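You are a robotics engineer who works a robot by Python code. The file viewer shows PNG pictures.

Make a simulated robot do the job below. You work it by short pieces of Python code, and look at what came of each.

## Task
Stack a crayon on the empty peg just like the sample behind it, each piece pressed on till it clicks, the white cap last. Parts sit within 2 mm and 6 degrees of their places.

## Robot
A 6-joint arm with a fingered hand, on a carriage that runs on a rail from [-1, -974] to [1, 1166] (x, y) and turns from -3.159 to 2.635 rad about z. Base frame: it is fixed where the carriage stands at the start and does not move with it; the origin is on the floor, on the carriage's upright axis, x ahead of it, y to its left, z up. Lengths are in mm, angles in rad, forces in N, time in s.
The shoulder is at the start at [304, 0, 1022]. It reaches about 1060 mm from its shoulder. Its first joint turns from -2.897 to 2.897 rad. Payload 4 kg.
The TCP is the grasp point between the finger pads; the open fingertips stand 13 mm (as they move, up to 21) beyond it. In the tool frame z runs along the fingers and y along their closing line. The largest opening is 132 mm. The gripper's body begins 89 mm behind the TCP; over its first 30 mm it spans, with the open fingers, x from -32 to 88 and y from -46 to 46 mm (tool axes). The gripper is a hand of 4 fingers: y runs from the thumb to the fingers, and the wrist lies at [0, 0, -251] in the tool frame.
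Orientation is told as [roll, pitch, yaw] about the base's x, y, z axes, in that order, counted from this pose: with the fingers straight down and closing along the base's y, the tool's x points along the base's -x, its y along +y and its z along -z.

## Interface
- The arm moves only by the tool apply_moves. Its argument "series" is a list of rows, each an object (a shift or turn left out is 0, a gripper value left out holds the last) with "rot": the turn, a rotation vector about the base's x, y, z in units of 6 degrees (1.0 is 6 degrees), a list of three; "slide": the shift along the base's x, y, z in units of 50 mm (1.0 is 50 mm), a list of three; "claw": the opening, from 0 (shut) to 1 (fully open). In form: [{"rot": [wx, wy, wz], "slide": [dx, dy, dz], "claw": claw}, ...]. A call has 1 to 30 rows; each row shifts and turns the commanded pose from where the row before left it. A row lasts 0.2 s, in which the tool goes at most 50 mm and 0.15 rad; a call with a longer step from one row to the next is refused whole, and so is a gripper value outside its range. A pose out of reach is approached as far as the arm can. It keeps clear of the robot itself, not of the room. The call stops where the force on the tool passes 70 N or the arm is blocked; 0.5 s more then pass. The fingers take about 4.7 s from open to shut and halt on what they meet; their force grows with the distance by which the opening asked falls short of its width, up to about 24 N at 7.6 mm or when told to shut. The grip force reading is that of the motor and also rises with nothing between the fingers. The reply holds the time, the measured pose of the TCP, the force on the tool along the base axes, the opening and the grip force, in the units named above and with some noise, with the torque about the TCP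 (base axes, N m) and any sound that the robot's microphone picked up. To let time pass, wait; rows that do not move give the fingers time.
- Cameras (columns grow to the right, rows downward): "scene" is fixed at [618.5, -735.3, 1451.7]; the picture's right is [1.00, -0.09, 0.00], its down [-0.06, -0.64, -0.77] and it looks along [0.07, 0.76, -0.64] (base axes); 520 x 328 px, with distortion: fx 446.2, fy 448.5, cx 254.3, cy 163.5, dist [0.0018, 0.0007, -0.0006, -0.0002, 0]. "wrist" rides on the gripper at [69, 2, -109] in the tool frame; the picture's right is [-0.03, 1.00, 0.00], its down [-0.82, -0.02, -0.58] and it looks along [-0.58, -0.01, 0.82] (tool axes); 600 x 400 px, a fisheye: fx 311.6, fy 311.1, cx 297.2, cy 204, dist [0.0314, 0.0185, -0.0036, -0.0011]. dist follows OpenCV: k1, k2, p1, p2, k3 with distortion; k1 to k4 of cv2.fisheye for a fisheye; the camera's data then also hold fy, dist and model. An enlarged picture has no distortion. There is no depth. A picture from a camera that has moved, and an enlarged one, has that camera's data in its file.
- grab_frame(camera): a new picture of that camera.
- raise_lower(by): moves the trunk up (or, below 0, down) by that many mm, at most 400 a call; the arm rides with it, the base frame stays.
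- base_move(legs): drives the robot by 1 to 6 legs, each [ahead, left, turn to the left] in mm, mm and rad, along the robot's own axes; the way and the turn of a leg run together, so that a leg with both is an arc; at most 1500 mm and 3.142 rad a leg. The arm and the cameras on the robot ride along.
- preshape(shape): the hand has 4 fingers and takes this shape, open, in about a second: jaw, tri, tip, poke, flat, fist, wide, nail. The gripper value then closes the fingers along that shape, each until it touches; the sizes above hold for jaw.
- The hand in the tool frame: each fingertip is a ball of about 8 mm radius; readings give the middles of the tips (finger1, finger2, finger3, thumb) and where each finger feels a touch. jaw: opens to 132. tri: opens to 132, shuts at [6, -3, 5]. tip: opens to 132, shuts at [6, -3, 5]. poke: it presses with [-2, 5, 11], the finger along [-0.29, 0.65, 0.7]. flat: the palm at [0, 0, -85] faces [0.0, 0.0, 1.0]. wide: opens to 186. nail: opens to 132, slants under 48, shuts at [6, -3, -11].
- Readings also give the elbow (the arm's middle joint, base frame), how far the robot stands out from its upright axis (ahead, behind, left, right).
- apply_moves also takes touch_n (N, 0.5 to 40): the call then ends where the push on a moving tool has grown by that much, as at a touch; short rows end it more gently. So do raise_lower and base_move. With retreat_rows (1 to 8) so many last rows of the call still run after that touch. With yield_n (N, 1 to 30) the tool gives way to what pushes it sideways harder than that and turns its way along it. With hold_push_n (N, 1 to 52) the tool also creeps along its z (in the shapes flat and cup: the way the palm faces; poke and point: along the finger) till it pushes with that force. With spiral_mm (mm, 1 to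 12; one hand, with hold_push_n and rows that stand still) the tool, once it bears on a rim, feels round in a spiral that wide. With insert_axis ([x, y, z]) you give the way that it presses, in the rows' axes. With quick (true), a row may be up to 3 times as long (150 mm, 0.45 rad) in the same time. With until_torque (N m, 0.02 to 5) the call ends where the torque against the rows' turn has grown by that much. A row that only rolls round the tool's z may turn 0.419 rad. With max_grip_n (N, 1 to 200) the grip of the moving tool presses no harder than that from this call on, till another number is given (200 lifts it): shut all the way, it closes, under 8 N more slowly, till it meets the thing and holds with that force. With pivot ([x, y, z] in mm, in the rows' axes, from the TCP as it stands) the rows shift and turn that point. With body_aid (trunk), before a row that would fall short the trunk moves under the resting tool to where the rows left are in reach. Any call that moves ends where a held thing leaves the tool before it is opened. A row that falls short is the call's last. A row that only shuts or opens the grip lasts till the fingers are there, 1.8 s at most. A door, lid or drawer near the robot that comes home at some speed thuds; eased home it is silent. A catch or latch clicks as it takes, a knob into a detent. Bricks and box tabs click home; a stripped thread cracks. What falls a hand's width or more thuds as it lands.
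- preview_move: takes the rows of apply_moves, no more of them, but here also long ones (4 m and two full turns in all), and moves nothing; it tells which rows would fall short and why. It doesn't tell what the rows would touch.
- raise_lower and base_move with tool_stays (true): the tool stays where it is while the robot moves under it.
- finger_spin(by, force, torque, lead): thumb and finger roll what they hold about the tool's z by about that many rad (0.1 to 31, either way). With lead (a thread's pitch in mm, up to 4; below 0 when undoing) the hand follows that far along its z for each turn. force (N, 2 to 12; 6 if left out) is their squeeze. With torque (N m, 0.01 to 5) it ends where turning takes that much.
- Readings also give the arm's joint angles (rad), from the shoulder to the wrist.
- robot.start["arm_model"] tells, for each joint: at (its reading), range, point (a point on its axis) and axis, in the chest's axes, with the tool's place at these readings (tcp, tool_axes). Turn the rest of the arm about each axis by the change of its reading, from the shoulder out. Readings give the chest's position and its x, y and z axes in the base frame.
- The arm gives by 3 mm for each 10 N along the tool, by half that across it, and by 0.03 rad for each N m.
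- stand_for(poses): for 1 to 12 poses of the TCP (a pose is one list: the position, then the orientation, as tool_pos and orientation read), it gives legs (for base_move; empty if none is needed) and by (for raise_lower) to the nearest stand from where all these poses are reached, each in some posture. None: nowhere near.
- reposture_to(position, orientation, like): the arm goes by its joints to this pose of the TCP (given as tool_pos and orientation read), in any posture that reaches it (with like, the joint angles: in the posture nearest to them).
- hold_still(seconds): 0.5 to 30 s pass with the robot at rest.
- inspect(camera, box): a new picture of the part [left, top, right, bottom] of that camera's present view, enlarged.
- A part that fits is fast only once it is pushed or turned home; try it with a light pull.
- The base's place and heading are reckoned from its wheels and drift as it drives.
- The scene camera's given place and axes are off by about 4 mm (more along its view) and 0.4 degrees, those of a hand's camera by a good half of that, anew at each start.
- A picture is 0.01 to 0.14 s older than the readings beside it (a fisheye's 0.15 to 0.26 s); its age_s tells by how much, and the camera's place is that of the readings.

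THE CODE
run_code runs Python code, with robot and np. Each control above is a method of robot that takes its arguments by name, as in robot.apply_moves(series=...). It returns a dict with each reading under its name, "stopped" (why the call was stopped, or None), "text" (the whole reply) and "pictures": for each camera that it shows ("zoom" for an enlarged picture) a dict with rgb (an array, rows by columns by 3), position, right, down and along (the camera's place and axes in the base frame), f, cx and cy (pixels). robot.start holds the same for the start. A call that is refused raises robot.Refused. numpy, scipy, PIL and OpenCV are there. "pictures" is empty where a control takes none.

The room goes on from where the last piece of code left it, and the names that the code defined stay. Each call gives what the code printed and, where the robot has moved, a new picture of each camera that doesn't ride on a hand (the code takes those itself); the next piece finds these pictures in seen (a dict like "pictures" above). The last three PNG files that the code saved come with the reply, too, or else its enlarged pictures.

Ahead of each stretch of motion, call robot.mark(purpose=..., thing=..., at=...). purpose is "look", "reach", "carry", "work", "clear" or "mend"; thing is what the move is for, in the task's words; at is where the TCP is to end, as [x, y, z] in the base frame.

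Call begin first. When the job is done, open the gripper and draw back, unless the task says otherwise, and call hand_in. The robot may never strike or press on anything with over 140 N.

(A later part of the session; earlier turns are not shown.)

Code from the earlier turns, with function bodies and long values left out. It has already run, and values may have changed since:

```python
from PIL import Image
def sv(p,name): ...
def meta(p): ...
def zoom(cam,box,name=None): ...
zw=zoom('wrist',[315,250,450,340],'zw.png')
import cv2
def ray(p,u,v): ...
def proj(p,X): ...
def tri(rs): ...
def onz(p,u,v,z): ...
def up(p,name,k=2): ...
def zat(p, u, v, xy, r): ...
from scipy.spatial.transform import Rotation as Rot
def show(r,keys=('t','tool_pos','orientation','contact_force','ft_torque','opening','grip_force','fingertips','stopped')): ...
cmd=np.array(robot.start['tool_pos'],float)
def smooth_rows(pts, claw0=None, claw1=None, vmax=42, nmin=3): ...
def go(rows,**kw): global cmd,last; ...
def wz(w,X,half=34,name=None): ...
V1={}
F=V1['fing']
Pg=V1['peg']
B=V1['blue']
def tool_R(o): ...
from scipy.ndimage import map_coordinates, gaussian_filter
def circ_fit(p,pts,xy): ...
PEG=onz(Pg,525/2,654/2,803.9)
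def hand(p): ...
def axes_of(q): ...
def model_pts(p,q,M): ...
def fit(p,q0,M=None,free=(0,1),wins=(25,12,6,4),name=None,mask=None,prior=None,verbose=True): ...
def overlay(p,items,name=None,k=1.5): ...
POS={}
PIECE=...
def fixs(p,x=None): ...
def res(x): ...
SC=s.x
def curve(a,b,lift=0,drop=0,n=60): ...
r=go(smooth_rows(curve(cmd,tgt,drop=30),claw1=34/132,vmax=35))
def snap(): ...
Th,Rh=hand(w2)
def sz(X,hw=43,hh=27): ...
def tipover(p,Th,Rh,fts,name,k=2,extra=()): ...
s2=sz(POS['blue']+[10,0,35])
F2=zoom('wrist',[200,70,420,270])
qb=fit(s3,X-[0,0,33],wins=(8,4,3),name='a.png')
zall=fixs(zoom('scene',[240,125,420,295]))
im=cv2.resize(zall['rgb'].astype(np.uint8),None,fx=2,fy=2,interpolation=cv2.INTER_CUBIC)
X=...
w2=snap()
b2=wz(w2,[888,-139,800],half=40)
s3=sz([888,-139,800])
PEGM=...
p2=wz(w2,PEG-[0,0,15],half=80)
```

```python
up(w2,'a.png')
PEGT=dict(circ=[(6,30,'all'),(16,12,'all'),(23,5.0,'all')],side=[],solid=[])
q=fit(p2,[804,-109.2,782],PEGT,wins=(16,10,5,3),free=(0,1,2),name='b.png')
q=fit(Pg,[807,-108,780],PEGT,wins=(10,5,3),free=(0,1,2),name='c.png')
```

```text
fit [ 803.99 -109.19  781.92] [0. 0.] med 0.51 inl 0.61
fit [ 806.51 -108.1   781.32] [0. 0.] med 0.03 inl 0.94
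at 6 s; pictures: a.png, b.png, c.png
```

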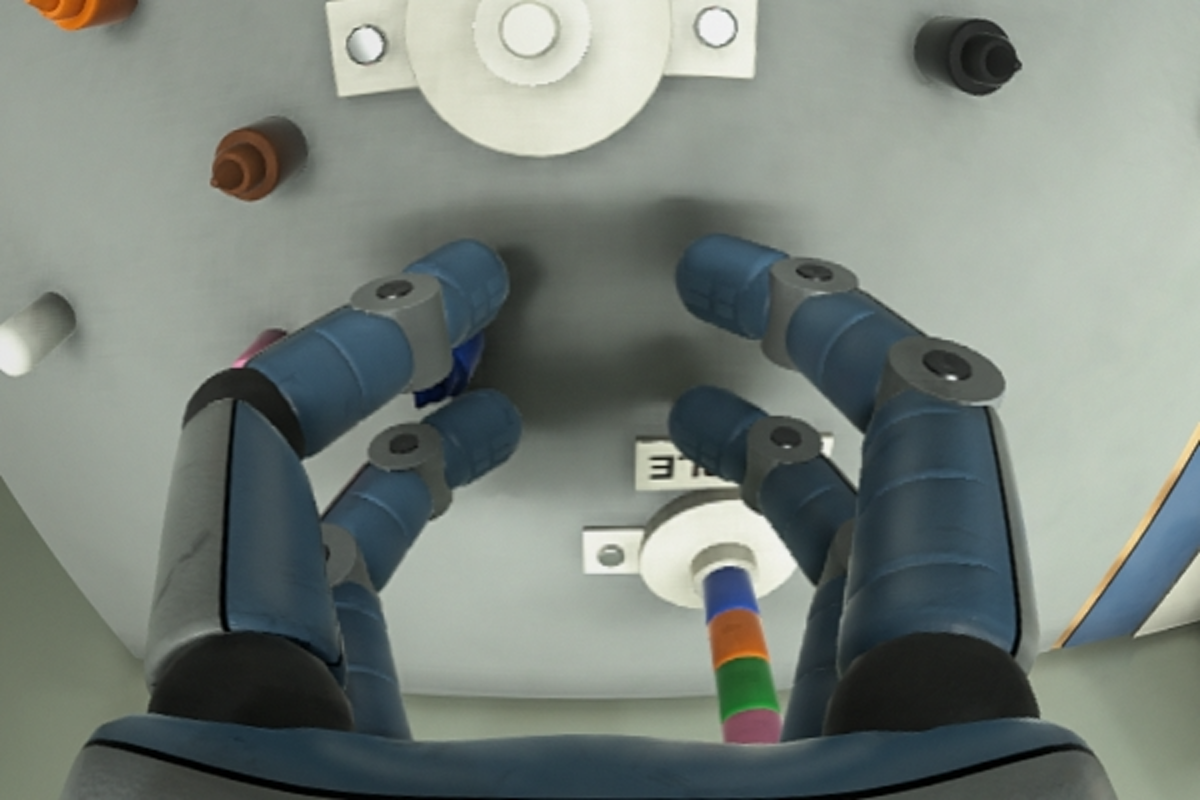

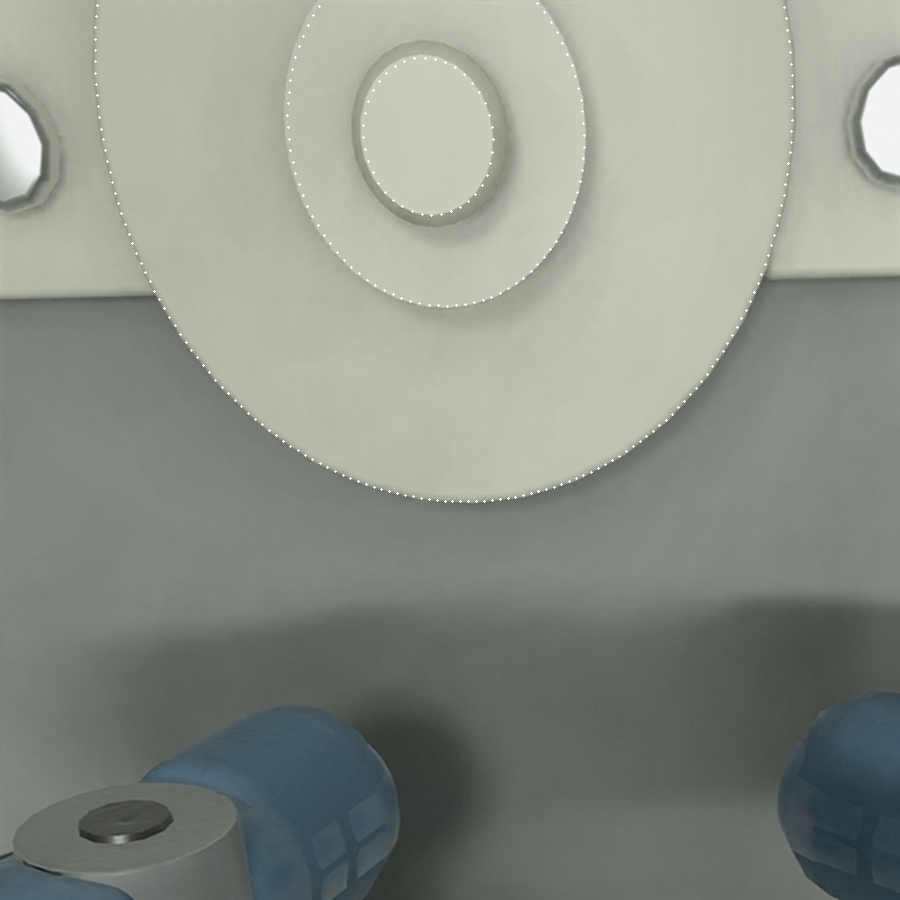

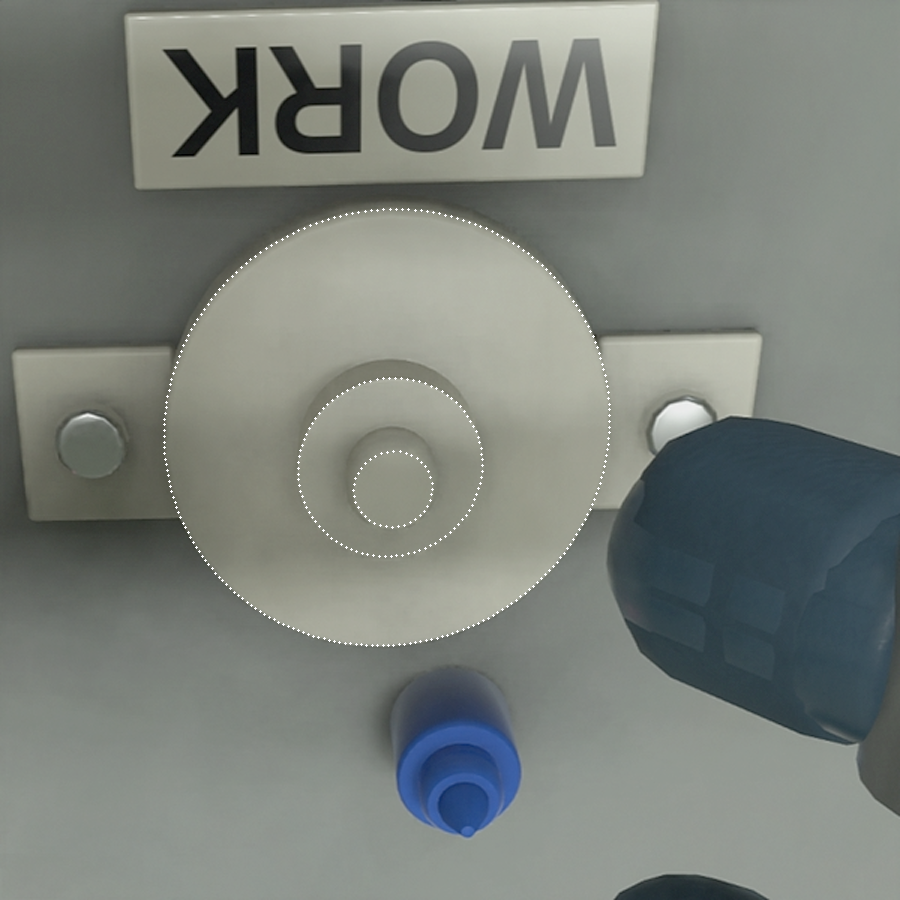

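```python
V2={}
for k in ['brown','black']:
    V2[k]=wz(w2,POS[k]+[-2,-1,18],half=45); print(k); q=fit(V2[k],POS[k]+[-2.5,-1,2],wins=(25,12,6,4,3),free=(0,1,2))
V2['sample']=wz(w2,[976,-53,790],half=55)
SAMP=dict(circ=[(6,30,'all'),(16,12,'near'),(6,12,'near'),(16,9,'near'),(34,9,'near'),(52,9,'near')],side=[(17,52,9)],solid=[(16,52,9,9),(52,100,9,9)])
print('sample');fit(V2['sample'],[975,-54,782],SAMP,free=(0,1,2),wins=(16,8,4,3),name='a.png')
print('view 1')
for k in ['blue','orange','purple','grey','teal','yellow','black']:
    print(k,end=' '); fit(V1[k],POS[k],free=(0,1,2),wins=(10,6,4,3))
print('sample');fit(F,[978,-53,780],SAMP,free=(0,1,2),wins=(6,4,3,2))
print('view 0')
for k in ['orange','purple','grey','brown','pink']:
    print(k,end=' '); fit(zw,POS[k],free=(0,1),wins=(4,3,2))
```

```text
brown
fit [ 826.71 -179.24  781.7 ] [0. 0.] med 0.52 inl 0.92
black
fit [804.02  -8.65 781.6 ] [0. 0.] med 0.53 inl 0.87
sample
fit [973.49 -54.46 784.72] [0. 0.] med 0.95 inl 0.57
view 1
blue fit [852.7  -97.55 779.91] [0. 0.] med 0.47 inl 0.98
orange fit [ 777.2  -220.98  778.65] [0. 0.] med 0.39 inl 0.94
purple fit [ 721.29 -180.26  775.95] [0. 0.] med 0.49 inl 0.92
grey fit [ 735.6  -273.06  780.23] [0. 0.] med 0.5 inl 0.93
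teal fit [747.75  35.95 780.08] [0. 0.] med 0.42 inl 0.94
yellow fit [805.35 104.22 779.17] [0. 0.] med 0.45 inl 0.95
black fit [806.28  -8.01 780.56] [0. 0.] med 0.5 inl 0.88
sample
fit [976.71 -53.39 783.15] [0. 0.] med 0.45 inl 0.94
view 0
orange fit [ 775.98 -220.96  780.  ] [0. 0.] med 0.07 inl 0.99
purple fit [ 720.56 -179.74  780.  ] [0. 0.] med 0.03 inl 1.0
grey fit [ 734.58 -274.23  780.  ] [0. 0.] med 0.03 inl 0.98
brown fit [ 828.57 -179.04  780.  ] [0. 0.] med 0.05 inl 0.99
pink fit [ 890.39 -195.02  780.  ] [0. 0.] med 0.07 inl 0.99
at 6 s; pictures: a.png
```

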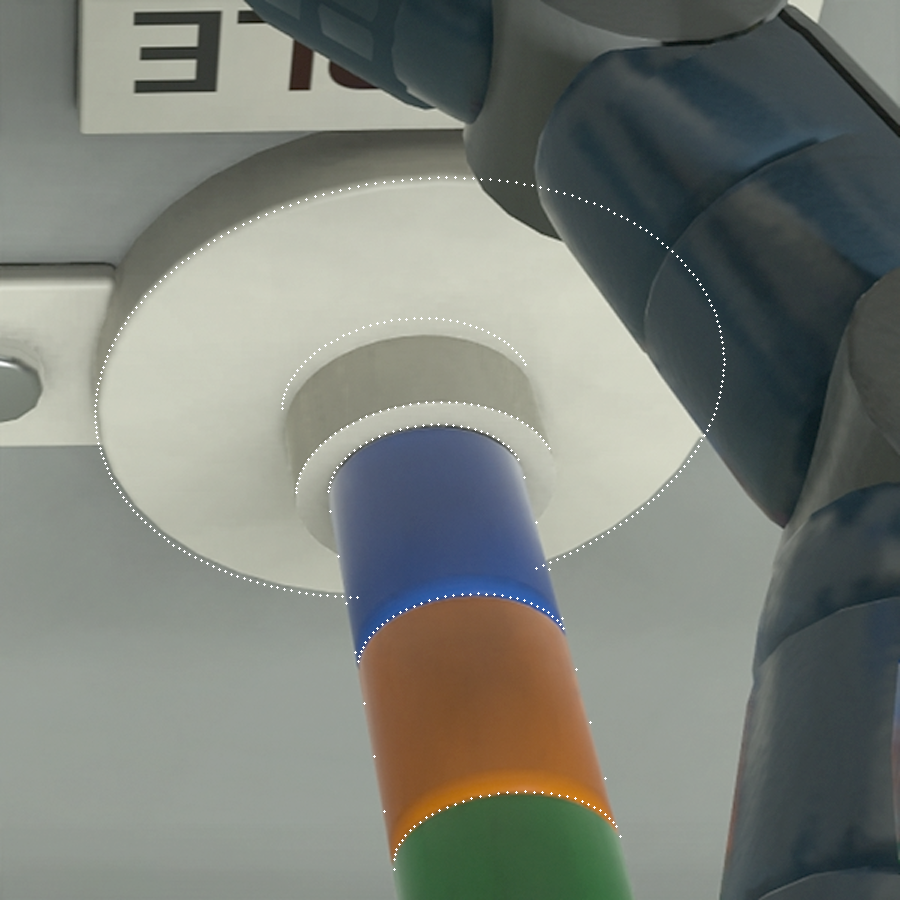

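```python
TZ=781.6
for k in POS: POS[k]=POS[k]+[-2.3,-0.6,1.6]
PEGXY=np.array([804.0,-109.0])
POS['blue']=onz(F2,80/2,793/2,TZ+33)-[0,0,33]; print(POS['blue'])
SC[:3]+=[-2.3,-0.6,1.6]
Th,Rh=hand(w2); off=cmd-Th
PIN=np.array([20.0,0.2,5.])
tgt=POS['blue']+[0,0,11+27]-tool_R([0,0,0])@PIN+off
robot.mark(purpose='reach',thing='blue piece',at=(tgt-[0,0,27]).tolist())
r=go(smooth_rows(curve(cmd,tgt,lift=8,drop=12),claw1=29/132,vmax=20)); show(r)
def pinch(p):
    T,R=hand(p); return T+R@PIN
w3=snap(); print('hand',hand(w3)[0],'cmd',cmd,'pinch',pinch(w3))
b3=wz(w3,POS['blue']+[0,0,16],half=50)
qb=fit(b3,POS['blue'],wins=(40,25,12,6,4),free=(0,1,2),name='a.png'); fit(b3,qb,free=(0,1,2,3,4),wins=(6,4,3))
s3=sz(POS['blue']+[10,0,30]); tipover(s3,*hand(w3),r['fingertips'],'b.png',extra=[(qb,PIECE)])
```

```text
[ 886.95400009 -141.2585761   781.6       ]
{'t': 7.1, 'tool_pos': [905.7, -142.8, 824.0], 'orientation': [0.0, -0.001, 0.0], 'contact_force': [-0.5, 0.1, -0.2], 'ft_torque': [-0.02, 0.0, 0.01], 'opening': 27.4, 'grip_force': 0.1, 'fingertips': [[18.3, 21.3, 6.1], [-18.3, 22.7, 4.6], [-17.9, -22.3, 4.9], [17.6, -22.3, 6.3]], 'stopped': None}
hand [ 906.23379969 -142.18812336  824.85790434] cmd [ 907.3192762  -142.49551241  822.94842373] pinch [ 886.23082551 -141.98298772  819.87002469]
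fit [ 896.79 -139.3   750.44] [0. 0.] med 1.31 inl 0.45
fit [ 896.31 -139.    752.31] [ 1.  -0.9] med 0.9 inl 0.55
at 7 s; pictures: scene, a.png, b.png
```

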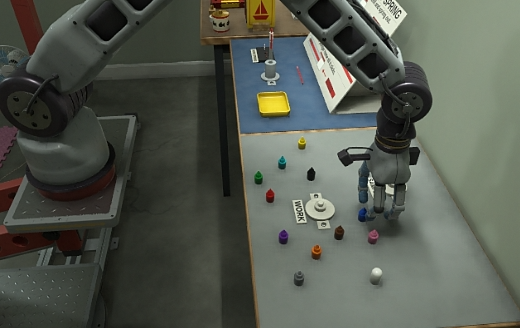

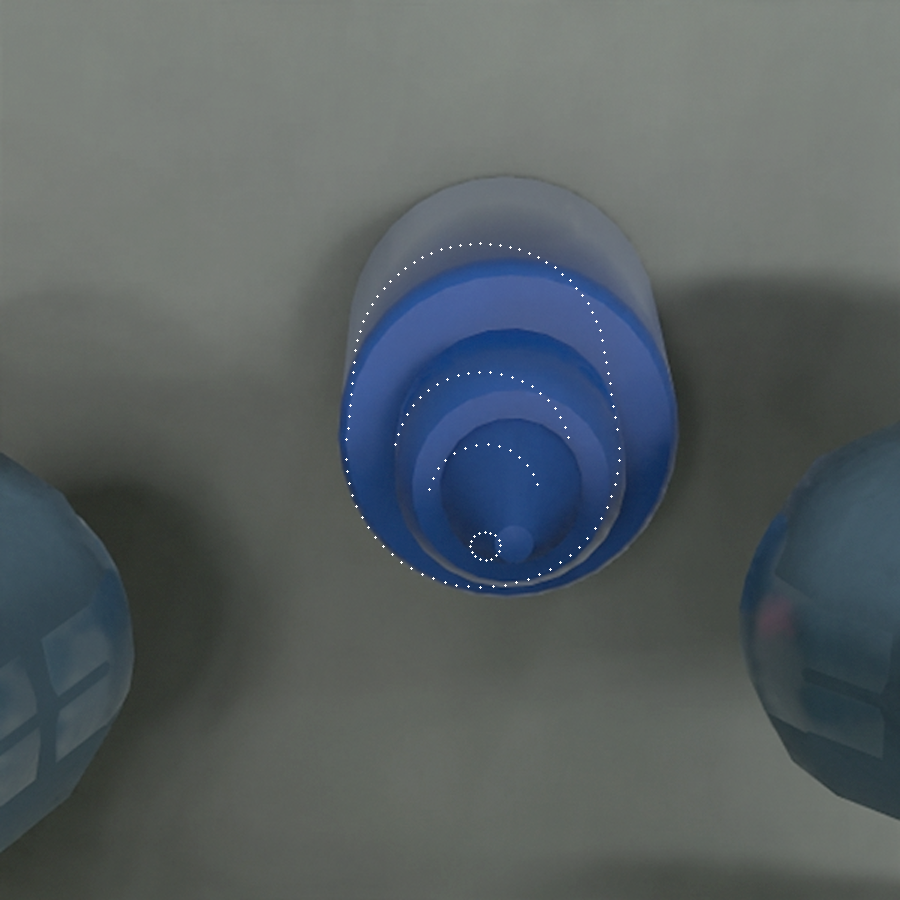

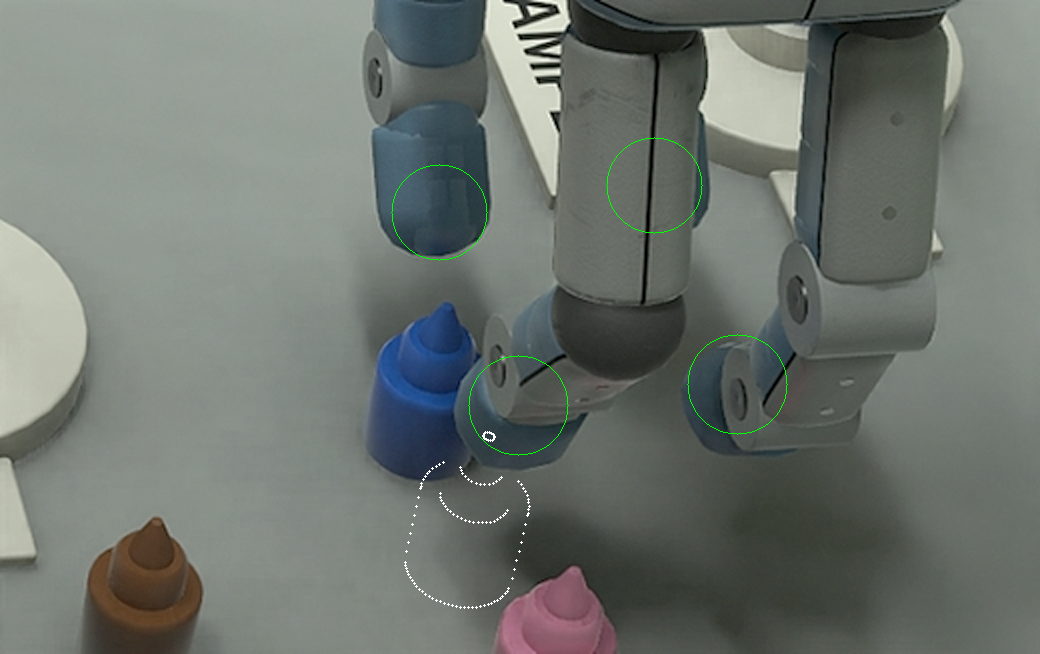

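```python
def coarse(p,q0,M=None,rng=7,step=0.25,mask=None):
    M=M or PIECE; q=np.array(list(q0)+[0,0][:5-len(q0)],float)
    im=gaussian_filter(np.sqrt(p['rgb'].astype(float)/255)*255,(2.5,2.5,0)); gy,gx=np.gradient(im,axis=(0,1)); H,Wd=im.shape[:2]
    L,Tn=model_pts(p,q,M); A=axes_of(q); X=L@A.T+q[:3]
    U=proj(p,X); t=proj(p,X+0.05*Tn@A.T)-U; t/=np.linalg.norm(t,axis=1)[:,None]; n=np.stack([-t[:,1],t[:,0]],1)
    g=np.arange(-rng,rng+.01,step); D=np.stack(np.meshgrid(g,g,[0]),-1).reshape(-1,3)
    UU=np.round(proj(p,X[None]+D[:,None])).astype(int); u=np.clip(UU[...,0],0,Wd-1); v=np.clip(UU[...,1],0,H-1)
    s=np.linalg.norm(gx[v,u]*n[None,:,0:1]+gy[v,u]*n[None,:,1:2],axis=-1)-np.linalg.norm(gx[v,u]*t[None,:,0:1]+gy[v,u]*t[None,:,1:2],axis=-1)
    s=np.clip(s,-1,2.0)
    if mask is not None: s=s*mask(X[None]+D[:,None],UU)
    q[:3]+=D[np.argmax(s.sum(1))]; return q
qc=coarse(b3,POS['blue']); print(qc)
qb=fit(b3,qc,wins=(8,5,3),free=(0,1,2),name='a.png'); fit(b3,qb,free=(0,1,2,3,4),wins=(6,4,3))
tipover(s3,*hand(w3),r['fingertips'],'b.png',extra=[(qb,PIECE)])
fit(s3,qb,wins=(6,4,3))
```

```text
[ 884.20400009 -138.0085761   781.6           0.            0.        ]
fit [ 884.65 -138.08  780.96] [0. 0.] med 0.48 inl 0.94
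fit [ 884.67 -138.06  781.18] [ 0.1 -0.3] med 0.46 inl 0.97
fit [ 885.69 -137.36  780.96] [0. 0.] med 0.44 inl 0.9
at 7 s; pictures: a.png, b.png
```

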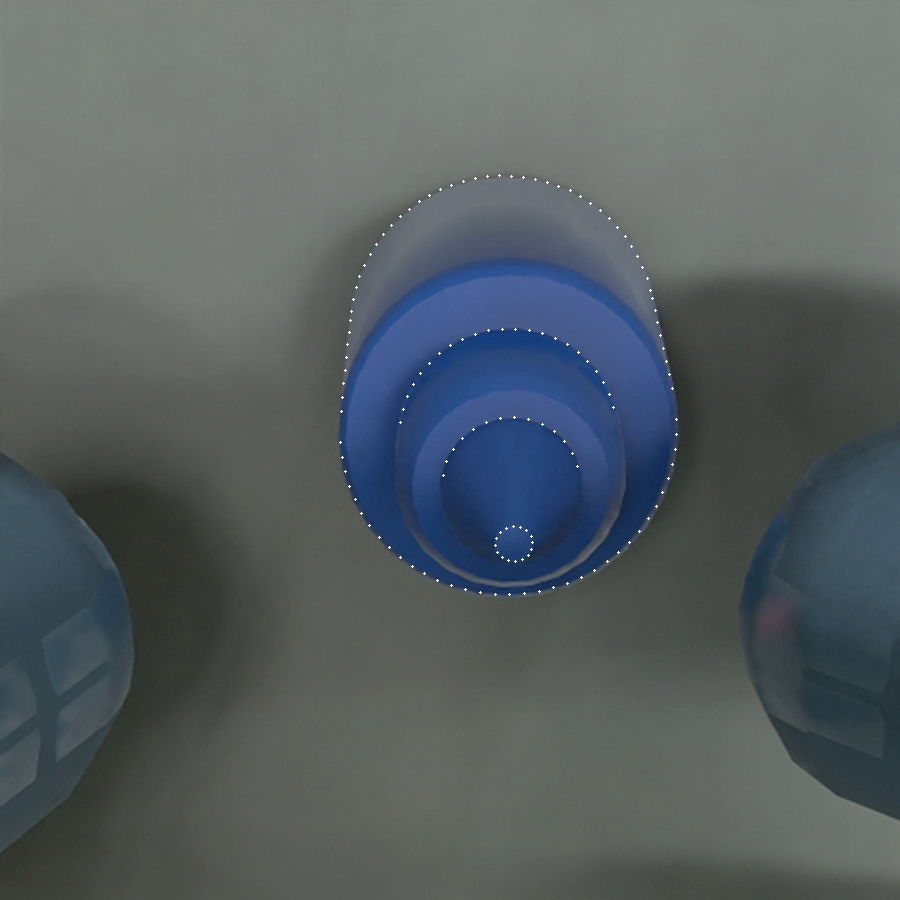

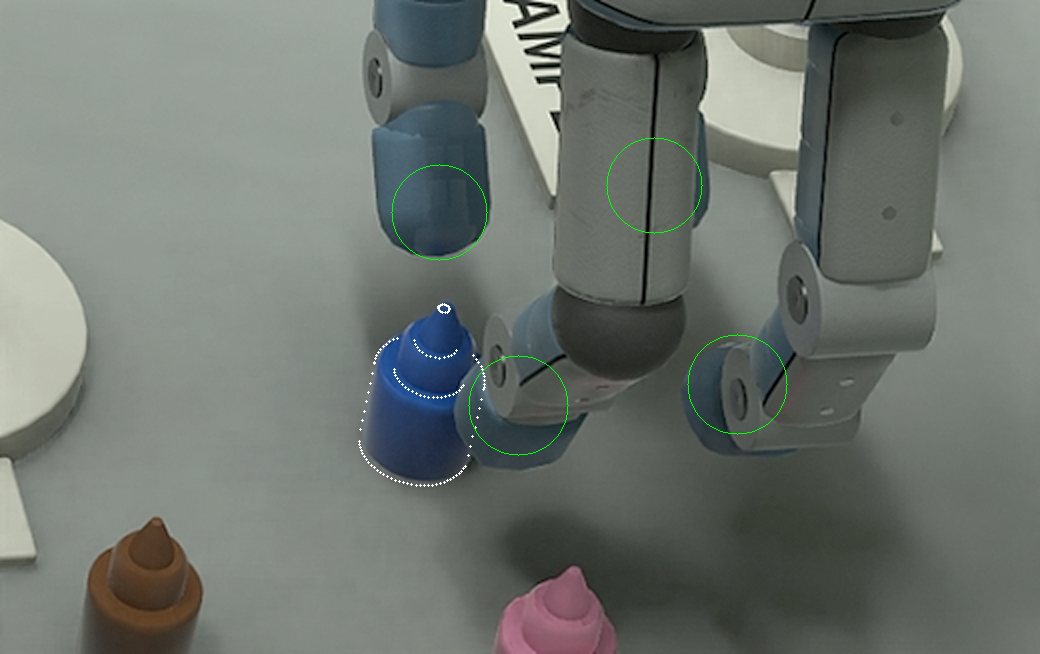

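```python
T3,R3=hand(b3)
print([ (R3.T@(onz(b3,u/1.5,v/1.5,pinch(b3)[2])-T3)).round(2) for u,v in ((133,650),(741,612))])
PIN=np.array([20.3,0.2,5.])
GH=11.0
d=qb[:3]+[0,0,GH]-pinch(w3); print(d)
robot.mark(purpose='reach',thing='blue piece',at=(cmd+d).tolist())
def descend_rows(d,n=4):
    fl=np.r_[0.65,0.35,np.zeros(n-2)]; fz=np.ones(n); fz[-1]=0.6; fz/=fz.sum()
    return [{'slide':[d[0]*a/50,d[1]*a/50,d[2]*b/50]} for a,b in zip(fl,fz)]
r=go(descend_rows(d),touch_n=4); show(r)
w4=snap(); print('hand',hand(w4)[0],'cmd',cmd,'pinch',pinch(w4))
b4=wz(w4,qb[:3]+[0,0,16],half=60)
q4=fit(b4,coarse(b4,qb,rng=4),wins=(8,5,3),free=(0,1,2),name='a.png'); print(q4[:3]-pinch(w4))
s4=sz(qb[:3]+[10,0,20]); tipover(s4,*hand(w4),r['fingertips'],'b.png',extra=[(q4,PIECE)])
```

```text
[array([ 19.09, -14.1 ,   5.  ]), array([20.28, 14.64,  5.  ])]
[ -1.28373593   3.90377066 -27.90779312]
{'t': 9.1, 'tool_pos': [905.8, -138.0, 797.2], 'orientation': [0.0, -0.001, 0.0], 'contact_force': [0.3, 0.4, 0.7], 'ft_torque': [0.03, 0.01, 0.01], 'opening': 27.6, 'grip_force': 0.1, 'fingertips': [[18.3, 21.3, 6.1], [-18.3, 22.7, 4.6], [-17.9, -22.3, 4.9], [17.6, -22.3, 6.3]], 'stopped': "stopped in row 4: the force on the tool changed by as much as was asked; the commanded pose now lies on the row's line, as far along as the tool got"}
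hand [ 906.1630479  -138.43571167  796.63877554] cmd [ 905.8 -138.   797.2] pinch [ 885.86600427 -138.22794318  791.62710393]
fit [ 885.51 -138.51  780.1 ] [0. 0.] med 0.51 inl 0.95
[ -0.35693516  -0.28211471 -11.52710512]
at 9 s; pictures: scene, a.png, b.png
```

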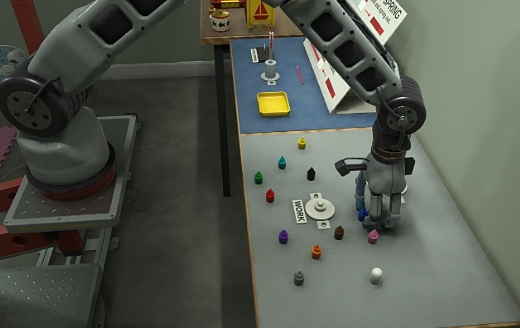

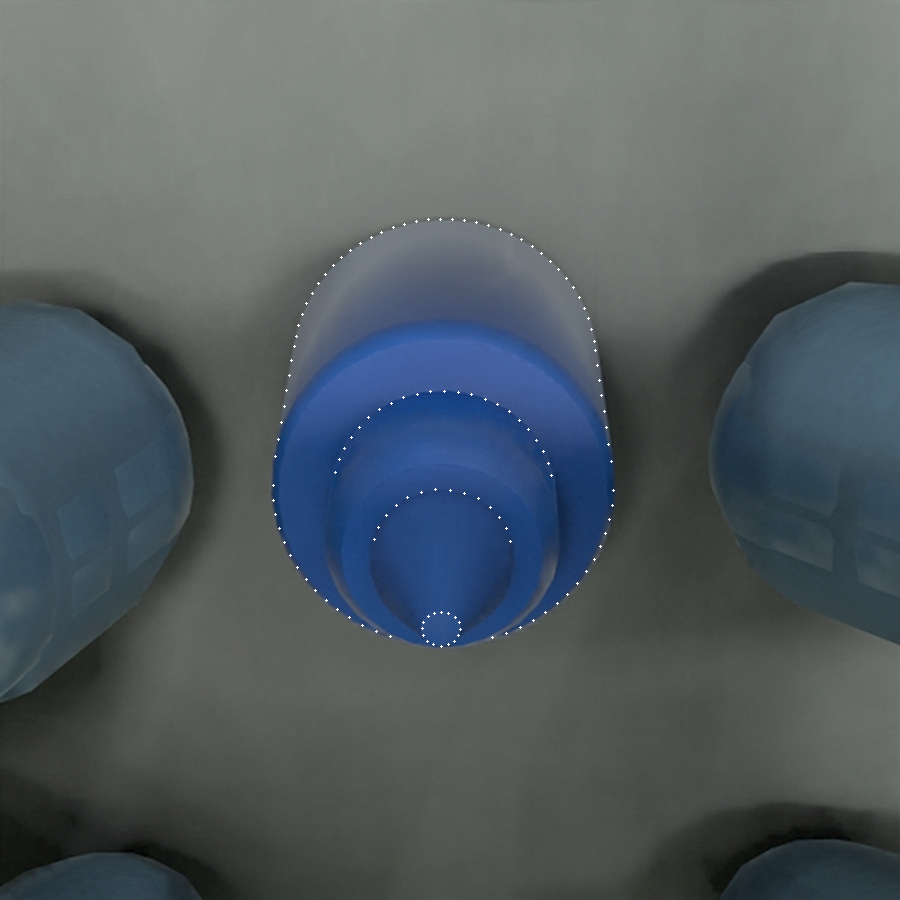

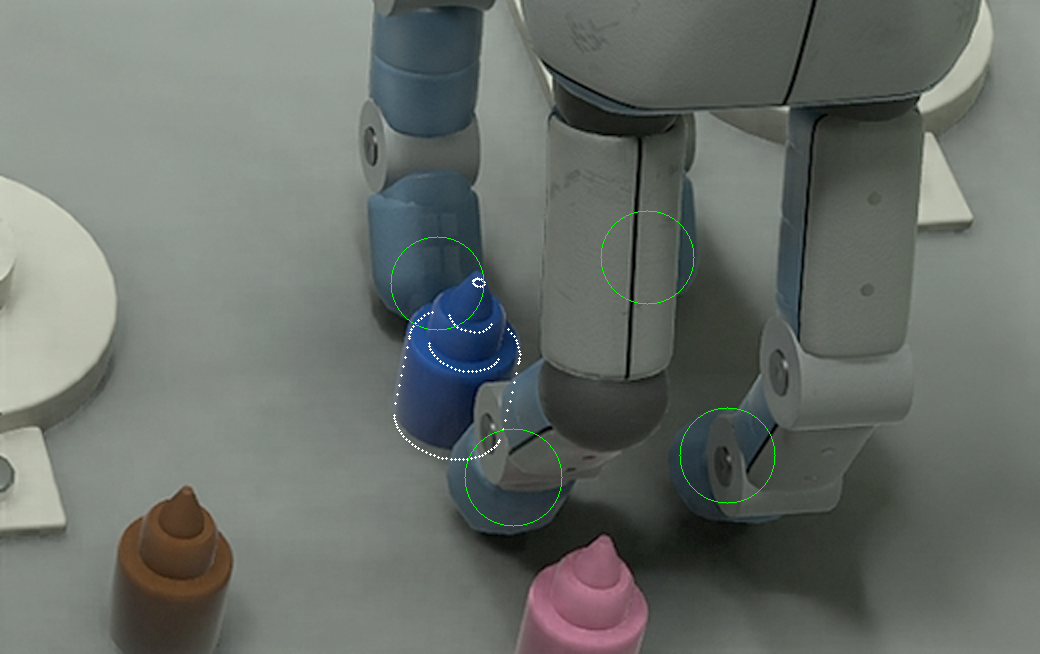

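```python
robot.mark(purpose='reach',thing='blue piece',at=(cmd+[-0.3,-0.3,1]).tolist())
r=go([{'slide':[-0.3/50,-0.3/50,1.0/50],'claw':20/132},{'claw':0.0},{'claw':0.0}]); print(r['text'])
w5=snap(); b5=wz(w5,pinch(w5)+[0,0,4],half=60)
q5=fit(b5,coarse(b5,pinch(w5)-[0,0,12.5],rng=4),wins=(8,5,3),free=(0,1,2)); q5=fit(b5,q5,wins=(8,5,3),free=(0,1,2,3,4),name='a.png'); print(q5[:3]-pinch(w5))
s5=sz(qb[:3]+[10,0,20]); up(s5,'b.png')
```

```text
t: 11.1
tool_pos: [906.7, -139.1, 798.0]
orientation: [0.0, -0.001, 0.0]
contact_force: [-0.2, 0.3, 0.7]
mean force: [0.18, 0.43, 0.15]
ft_torque: [-0.04, 0.01, -0.03]
opening: 7.8
grip_force: 24.1
shape: tri
fingertips: [[17.9, 14.7, 4.5], [-17.9, 5.0, 3.7], [-17.8, -4.9, 4.1], [17.5, -11.9, 5.7]]
touch: [[18.7, 10.2, 4.9], -, -, [18.9, -6.9, 4.8]]
joint angles: [0.227, 0.787, 0.0, 1.592, 0.0, 0.763, -1.798]
elbow: [625.1, -74.6, 1293.2]
joints allow a turn about the tool's z of: [4.712, -1.222]
trunk travel left (down, up): [-337.0, 291.0]
robot x, y, heading: [1.5, -0.0, 0.003]
stands out: [963.0, 300.0, 1396.0, 1204.0]
chest position: [304.5, 0.7, 1021.9]
chest axes: [[1.0, 0.0, 0.0], [0.0, 1.0, 0.0], [0.0, 0.0, 1.0]]
fit [ 885.19 -138.82  782.74] [0. 0.] med 0.6 inl 0.77
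fit [ 884.99 -138.98  783.41] [-0.9 -0.4] med 0.38 inl 0.93
[ -0.07433179   1.02933681 -11.4180086 ]
at 11 s; pictures: scene, a.png, b.png
```

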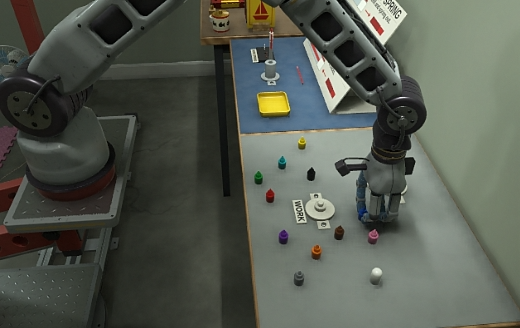

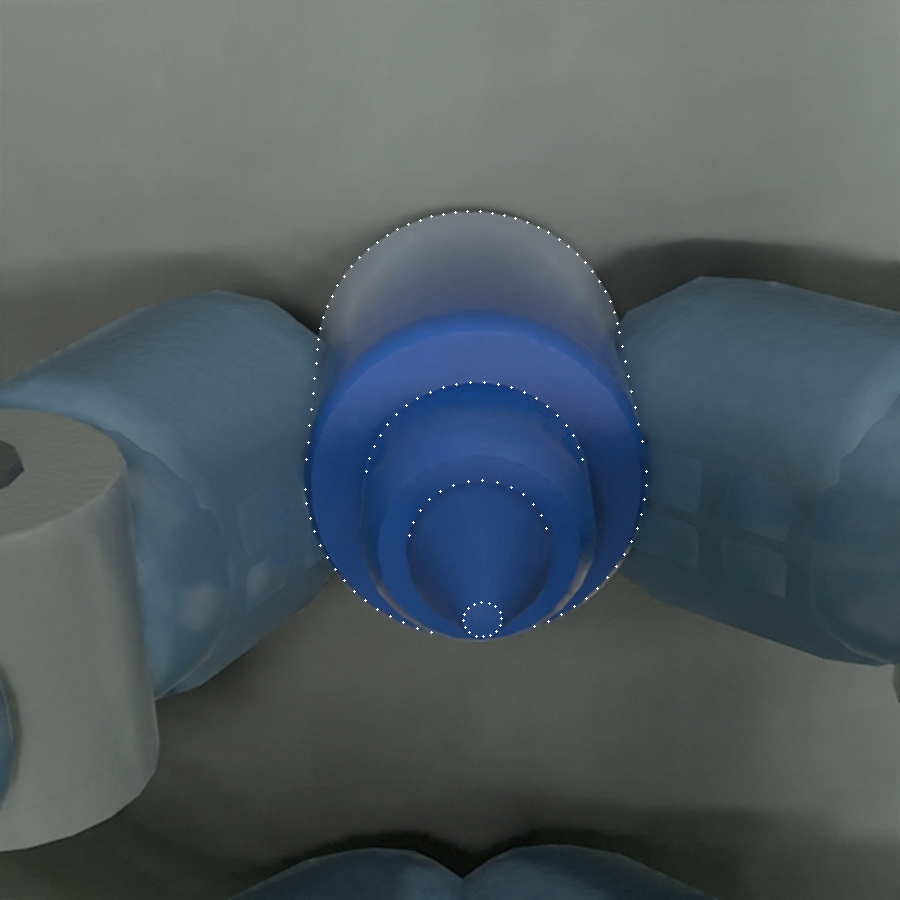

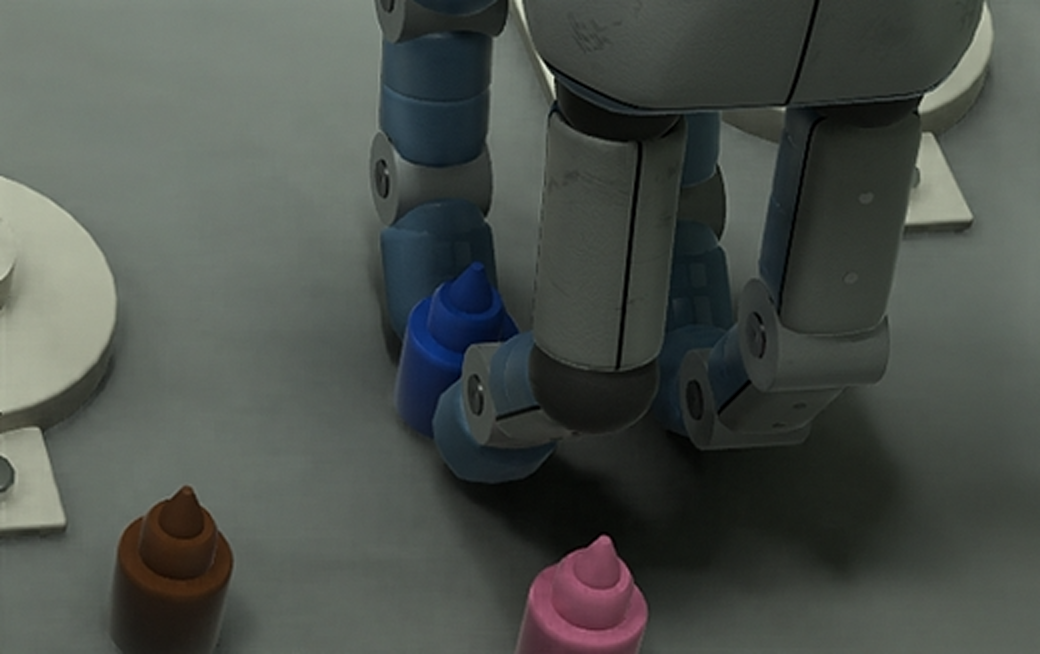

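```python
OFFS=[np.array([1.0,-0.3,-1.5])]
def held_tool(p,q):
    T,R=hand(p); return R.T@(q[:3]-T)
HT=held_tool(b5,q5); print(HT)
R0=tool_R([0,0,0])
off=np.array([0.0,0.8,-0.5])
tgt=np.r_[PEGXY,TZ+23+12]-R0@HT+off
robot.mark(purpose='carry',thing='blue piece',at=(tgt-[0,0,19]).tolist())
r=go(smooth_rows(curve(cmd,tgt,lift=50,drop=22),vmax=28)); show(r)
w6=snap(); T,R=hand(w6); print(T,cmd)
b6=wz(w6,pinch(w6)+[0,0,4],half=60)
qh=fit(b6,np.r_[T+R@HT,q5[3:]],wins=(8,5,3),free=(0,1,2,3,4),name='a.png'); print(held_tool(b6,qh))
p6=wz(w6,np.r_[PEGXY,TZ+12],half=90)
def occl(p,qh):
    T,R=hand(p); o=p['position']
    sph=[(qh[:3]+[0,0,z],9.8) for z in (1,5,9,13,17)]+[(T+R@np.array([x,s*y+0.7,z]),rr) for x in (20.3,-15.7) for s in (1,-1) for y,z,rr in ((6 if x<0 else 13,5,10.5),(14,5,10.5),(19,-1,11),(24,-7,11),(30,-14,11),(36,-26,11))]
    def m(X,U):
        d=X-o; d=d/np.linalg.norm(d,axis=-1,keepdims=True); ok=np.ones(X.shape[:-1],bool)
        for c,rr in sph: ok&=np.linalg.norm(np.cross(d,c-o),axis=-1)>rr
        return ok
    return m
PEGT=dict(circ=[(7.5,30,'all'),(8,12,'near'),(16,12,'all'),(16,5.8,'near'),(23,5.0,'near')],side=[],solid=[])
mk=occl(p6,qh)
qp=fit(p6,coarse(p6,np.r_[PEGXY,TZ],PEGT,rng=5,mask=mk),PEGT,wins=(6,4,3),free=(0,1,2),mask=mk,name='b.png')
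print(qp[:3]+[0,0,16]-qh[:3])
s6=sz(np.r_[PEGXY,TZ+35]); overlay(s6,[(qh,PIECE),(qp,PEGT)],'c.png',k=2);
```

```text
[20.3810532   1.22775908 16.41810499]
{'t': 12.7, 'tool_pos': [824.3, -110.2, 832.8], 'orientation': [0.0, -0.001, 0.0], 'contact_force': [0.2, 0.4, 0.0], 'ft_torque': [0.04, 0.02, 0.0], 'opening': 7.8, 'grip_force': 24.2, 'fingertips': [[17.9, 14.7, 4.5], [-17.9, 5.0, 3.7], [-17.8, -4.9, 4.1], [17.5, -11.9, 5.7]], 'stopped': None}
[ 824.62187571 -110.38919155  833.76800705] [ 824.3810532  -109.42775908  832.51810499]
fit [ 804.4  -109.17  816.92] [-1.  -0.4] med 0.49 inl 0.9
[20.28702155  1.25166825 16.7740512 ]
fit [ 804.34 -109.62  781.85] [0. 0.] med 0.71 inl 0.44
[ -0.06255213  -0.4505061  -19.06200571]
at 13 s; pictures: scene, a.png, b.png, c.png
```

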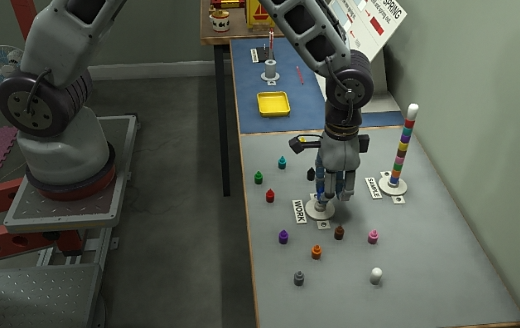

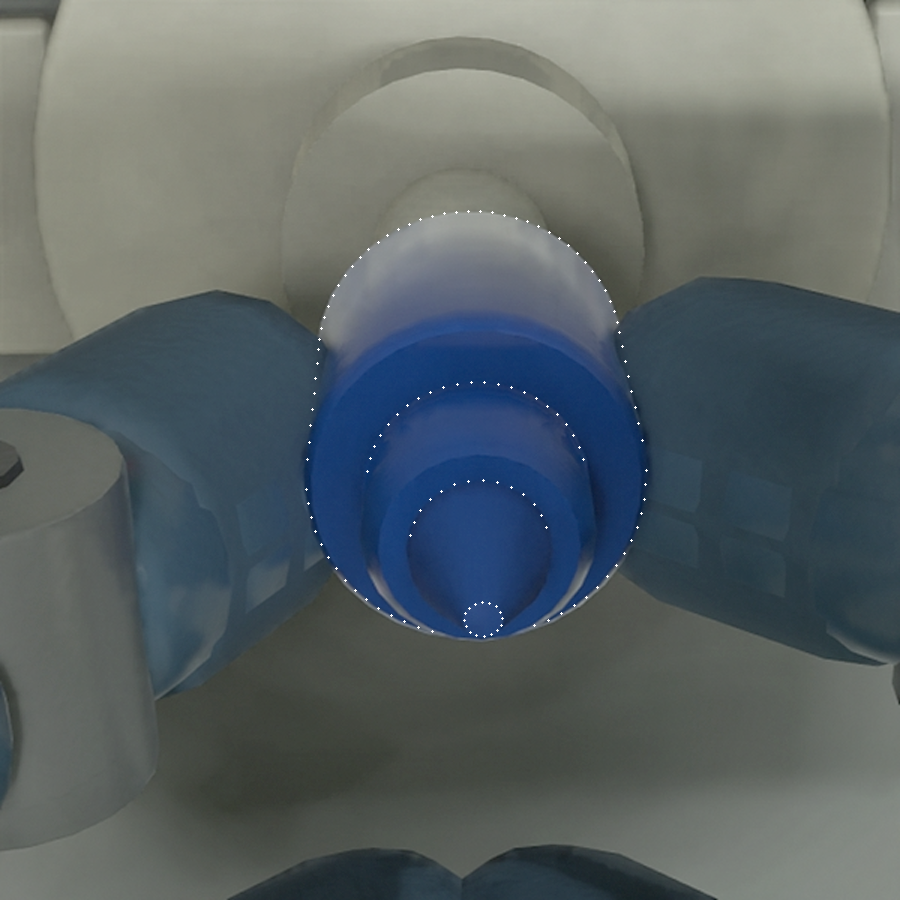

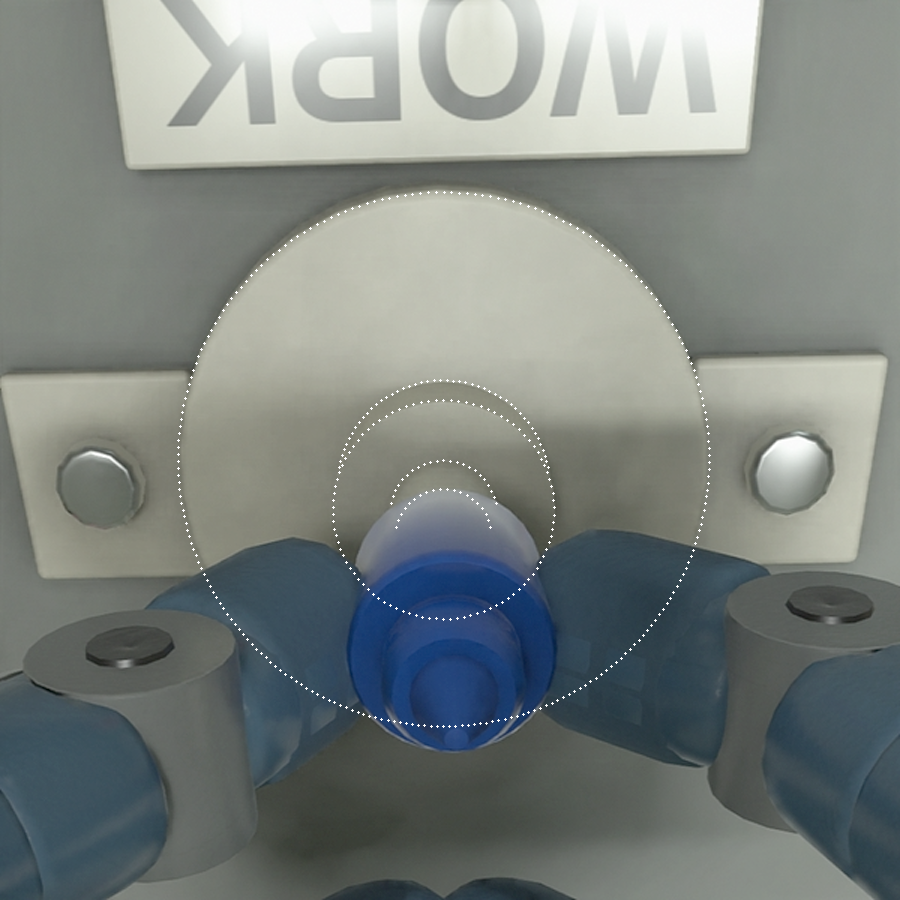

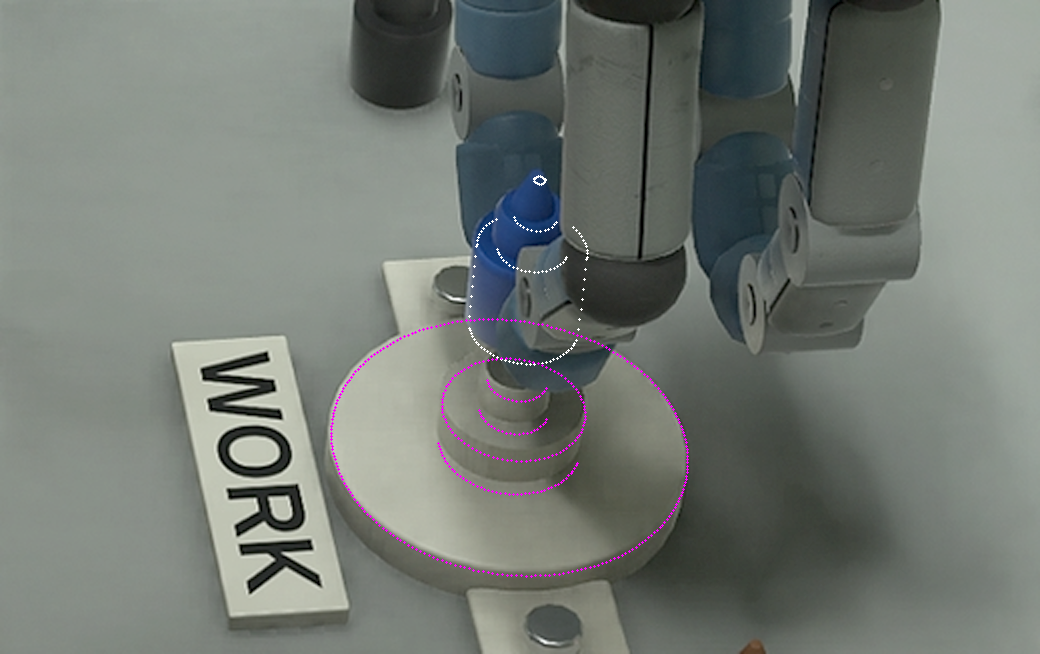

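```python
d=qp[:3]+[0,0,16]-qh[:3]; seat=cmd+d; print(seat)
robot.mark(purpose='carry',thing='blue piece',at=seat.tolist())
rows=[{'slide':[d[0]/50,d[1]/50,-5/50]},{'slide':[0,0,-5/50]}]+[{'slide':[0,0,-2/50]}]*5
r=go(rows,touch_n=3); print(r['text'])
def both(name=None):
    global qh,qp
    w6=snap(); T,R=hand(w6)
    b6=wz(w6,pinch(w6)+[0,0,4],half=60)
    qh=fit(b6,np.r_[T+R@HT,qh[3:]],wins=(16,8,5,3),free=(0,1,2,3,4),name='a.png'); print('held',held_tool(b6,qh))
    p6=wz(w6,np.r_[PEGXY,TZ+12],half=100); mk=occl(p6,qh)
    qp=fit(p6,coarse(p6,np.r_[PEGXY,TZ],PEGT,rng=3,mask=mk),PEGT,wins=(6,4,3),free=(0,1,2),mask=mk)
    print('to seat',qp[:3]+[0,0,16]-qh[:3])
    s6=sz(np.r_[PEGXY,TZ+35]); up(s6,'c.png')
both()
```

```text
[ 824.31850107 -109.87826518  813.45609928]
t: 14.7
tool_pos: [825.1, -110.5, 813.5]
orientation: [0.0, -0.001, 0.0]
contact_force: [0.0, -0.8, 0.0]
ft_torque: [-0.01, -0.03, 0.0]
opening: 7.9
grip_force: 24.1
shape: tri
fingertips: [[17.9, 14.7, 4.5], [-17.9, 5.0, 3.7], [-17.8, -4.9, 4.1], [17.5, -11.9, 5.7]]
touch: [[19.0, 9.9, 5.2], -, -, [17.9, -8.0, 4.8]]
joint angles: [0.209, 0.616, 0.0, 1.892, 0.002, 0.634, -1.782]
elbow: [575.6, -58.0, 1342.8]
joints allow a turn about the tool's z of: [4.712, -1.222]
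trunk travel left (down, up): [-337.0, 291.0]
robot x, y, heading: [1.5, -0.0, 0.003]
stands out: [882.0, 300.0, 1396.0, 1204.0]
chest position: [304.5, 0.7, 1021.9]
chest axes: [[1.0, 0.0, 0.0], [0.0, 1.0, 0.0], [0.0, 0.0, 1.0]]
heard: snap
stopped in row 7: the force on the tool changed by as much as was asked; the commanded pose now lies on the row's line, as far along as the tool got
fit [ 805.38 -110.8   800.08] [-0.  -0.3] med 0.48 inl 0.9
held [20.40345382  1.30675947 16.29091719]
fit [ 805.27 -110.76  782.26] [0. 0.] med 0.46 inl 0.41
to seat [-0.11667804  0.04383744 -1.81610082]
at 15 s; pictures: scene, a.png, c.png
```

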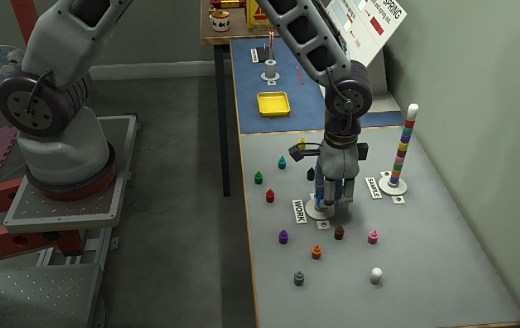

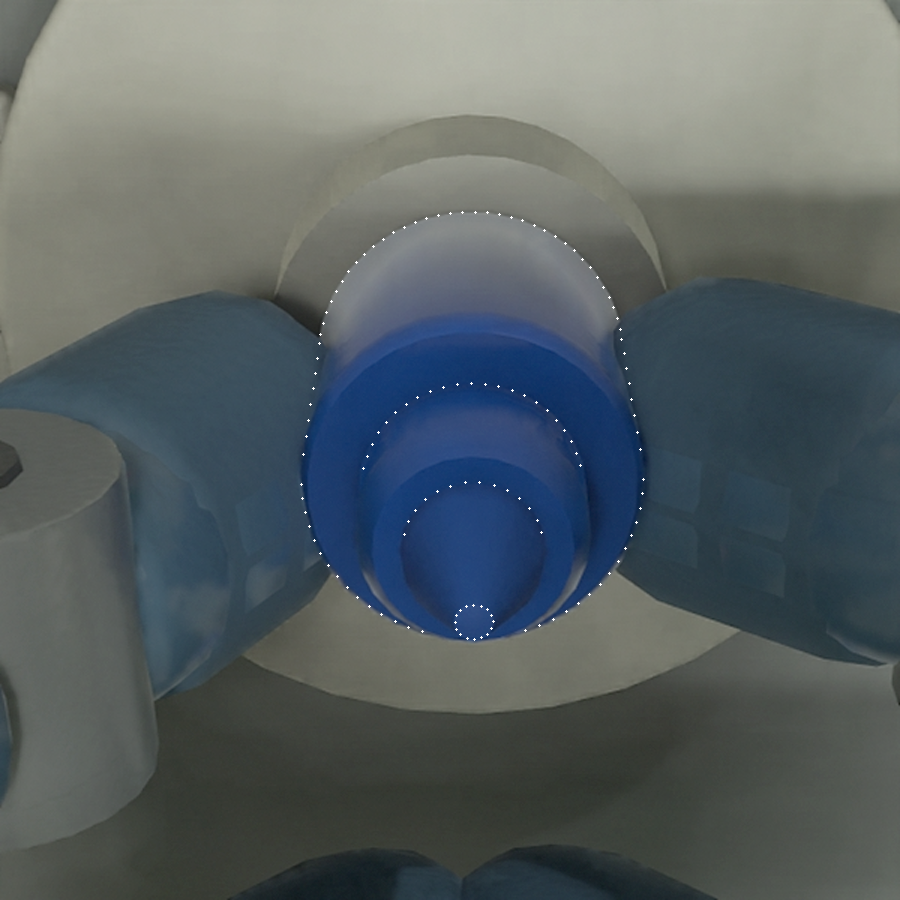

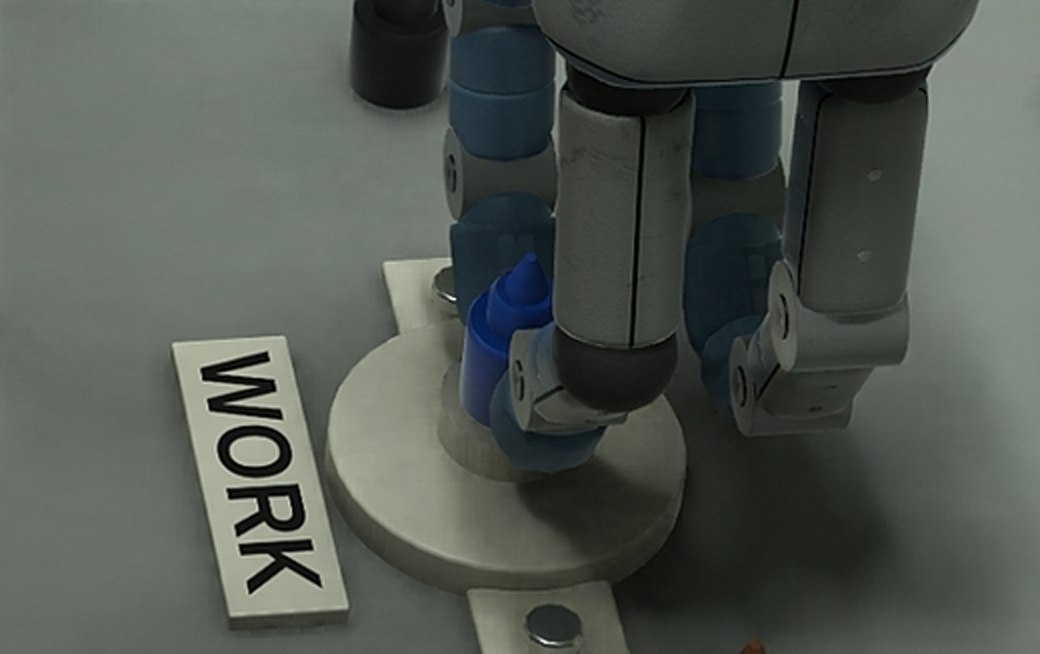

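```python
def brief(r): print({k:r.get(k) for k in ('t','tool_pos','contact_force','mean force','opening','grip_force','heard','stopped') if r.get(k) is not None})
robot.mark(purpose='work',thing='blue piece',at=(cmd-[0,0,3]).tolist())
r=go([{'slide':[0,0,-1/50]}]*3+[{},{}],touch_n=12); brief(r); print(r['fingertips'])
both()
```

```text
{'t': 15.9, 'tool_pos': [825.2, -110.5, 813.0], 'contact_force': [0.0, -0.4, 4.4], 'mean force': [-0.53, 0.15, 4.52], 'opening': 7.9, 'grip_force': 24.1}
[[17.9, 14.7, 4.5], [-17.9, 5.0, 3.7], [-17.8, -4.9, 4.1], [17.5, -11.9, 5.7]]
fit [ 805.36 -110.85  800.03] [ 0.  -0.3] med 0.5 inl 0.9
held [20.43304985  1.33224207 15.76286235]
fit [ 805.26 -110.79  782.18] [0. 0.] med 0.52 inl 0.44
to seat [-0.10446122  0.06182253 -1.85642889]
at 16 s; pictures: scene, a.png, c.png
```

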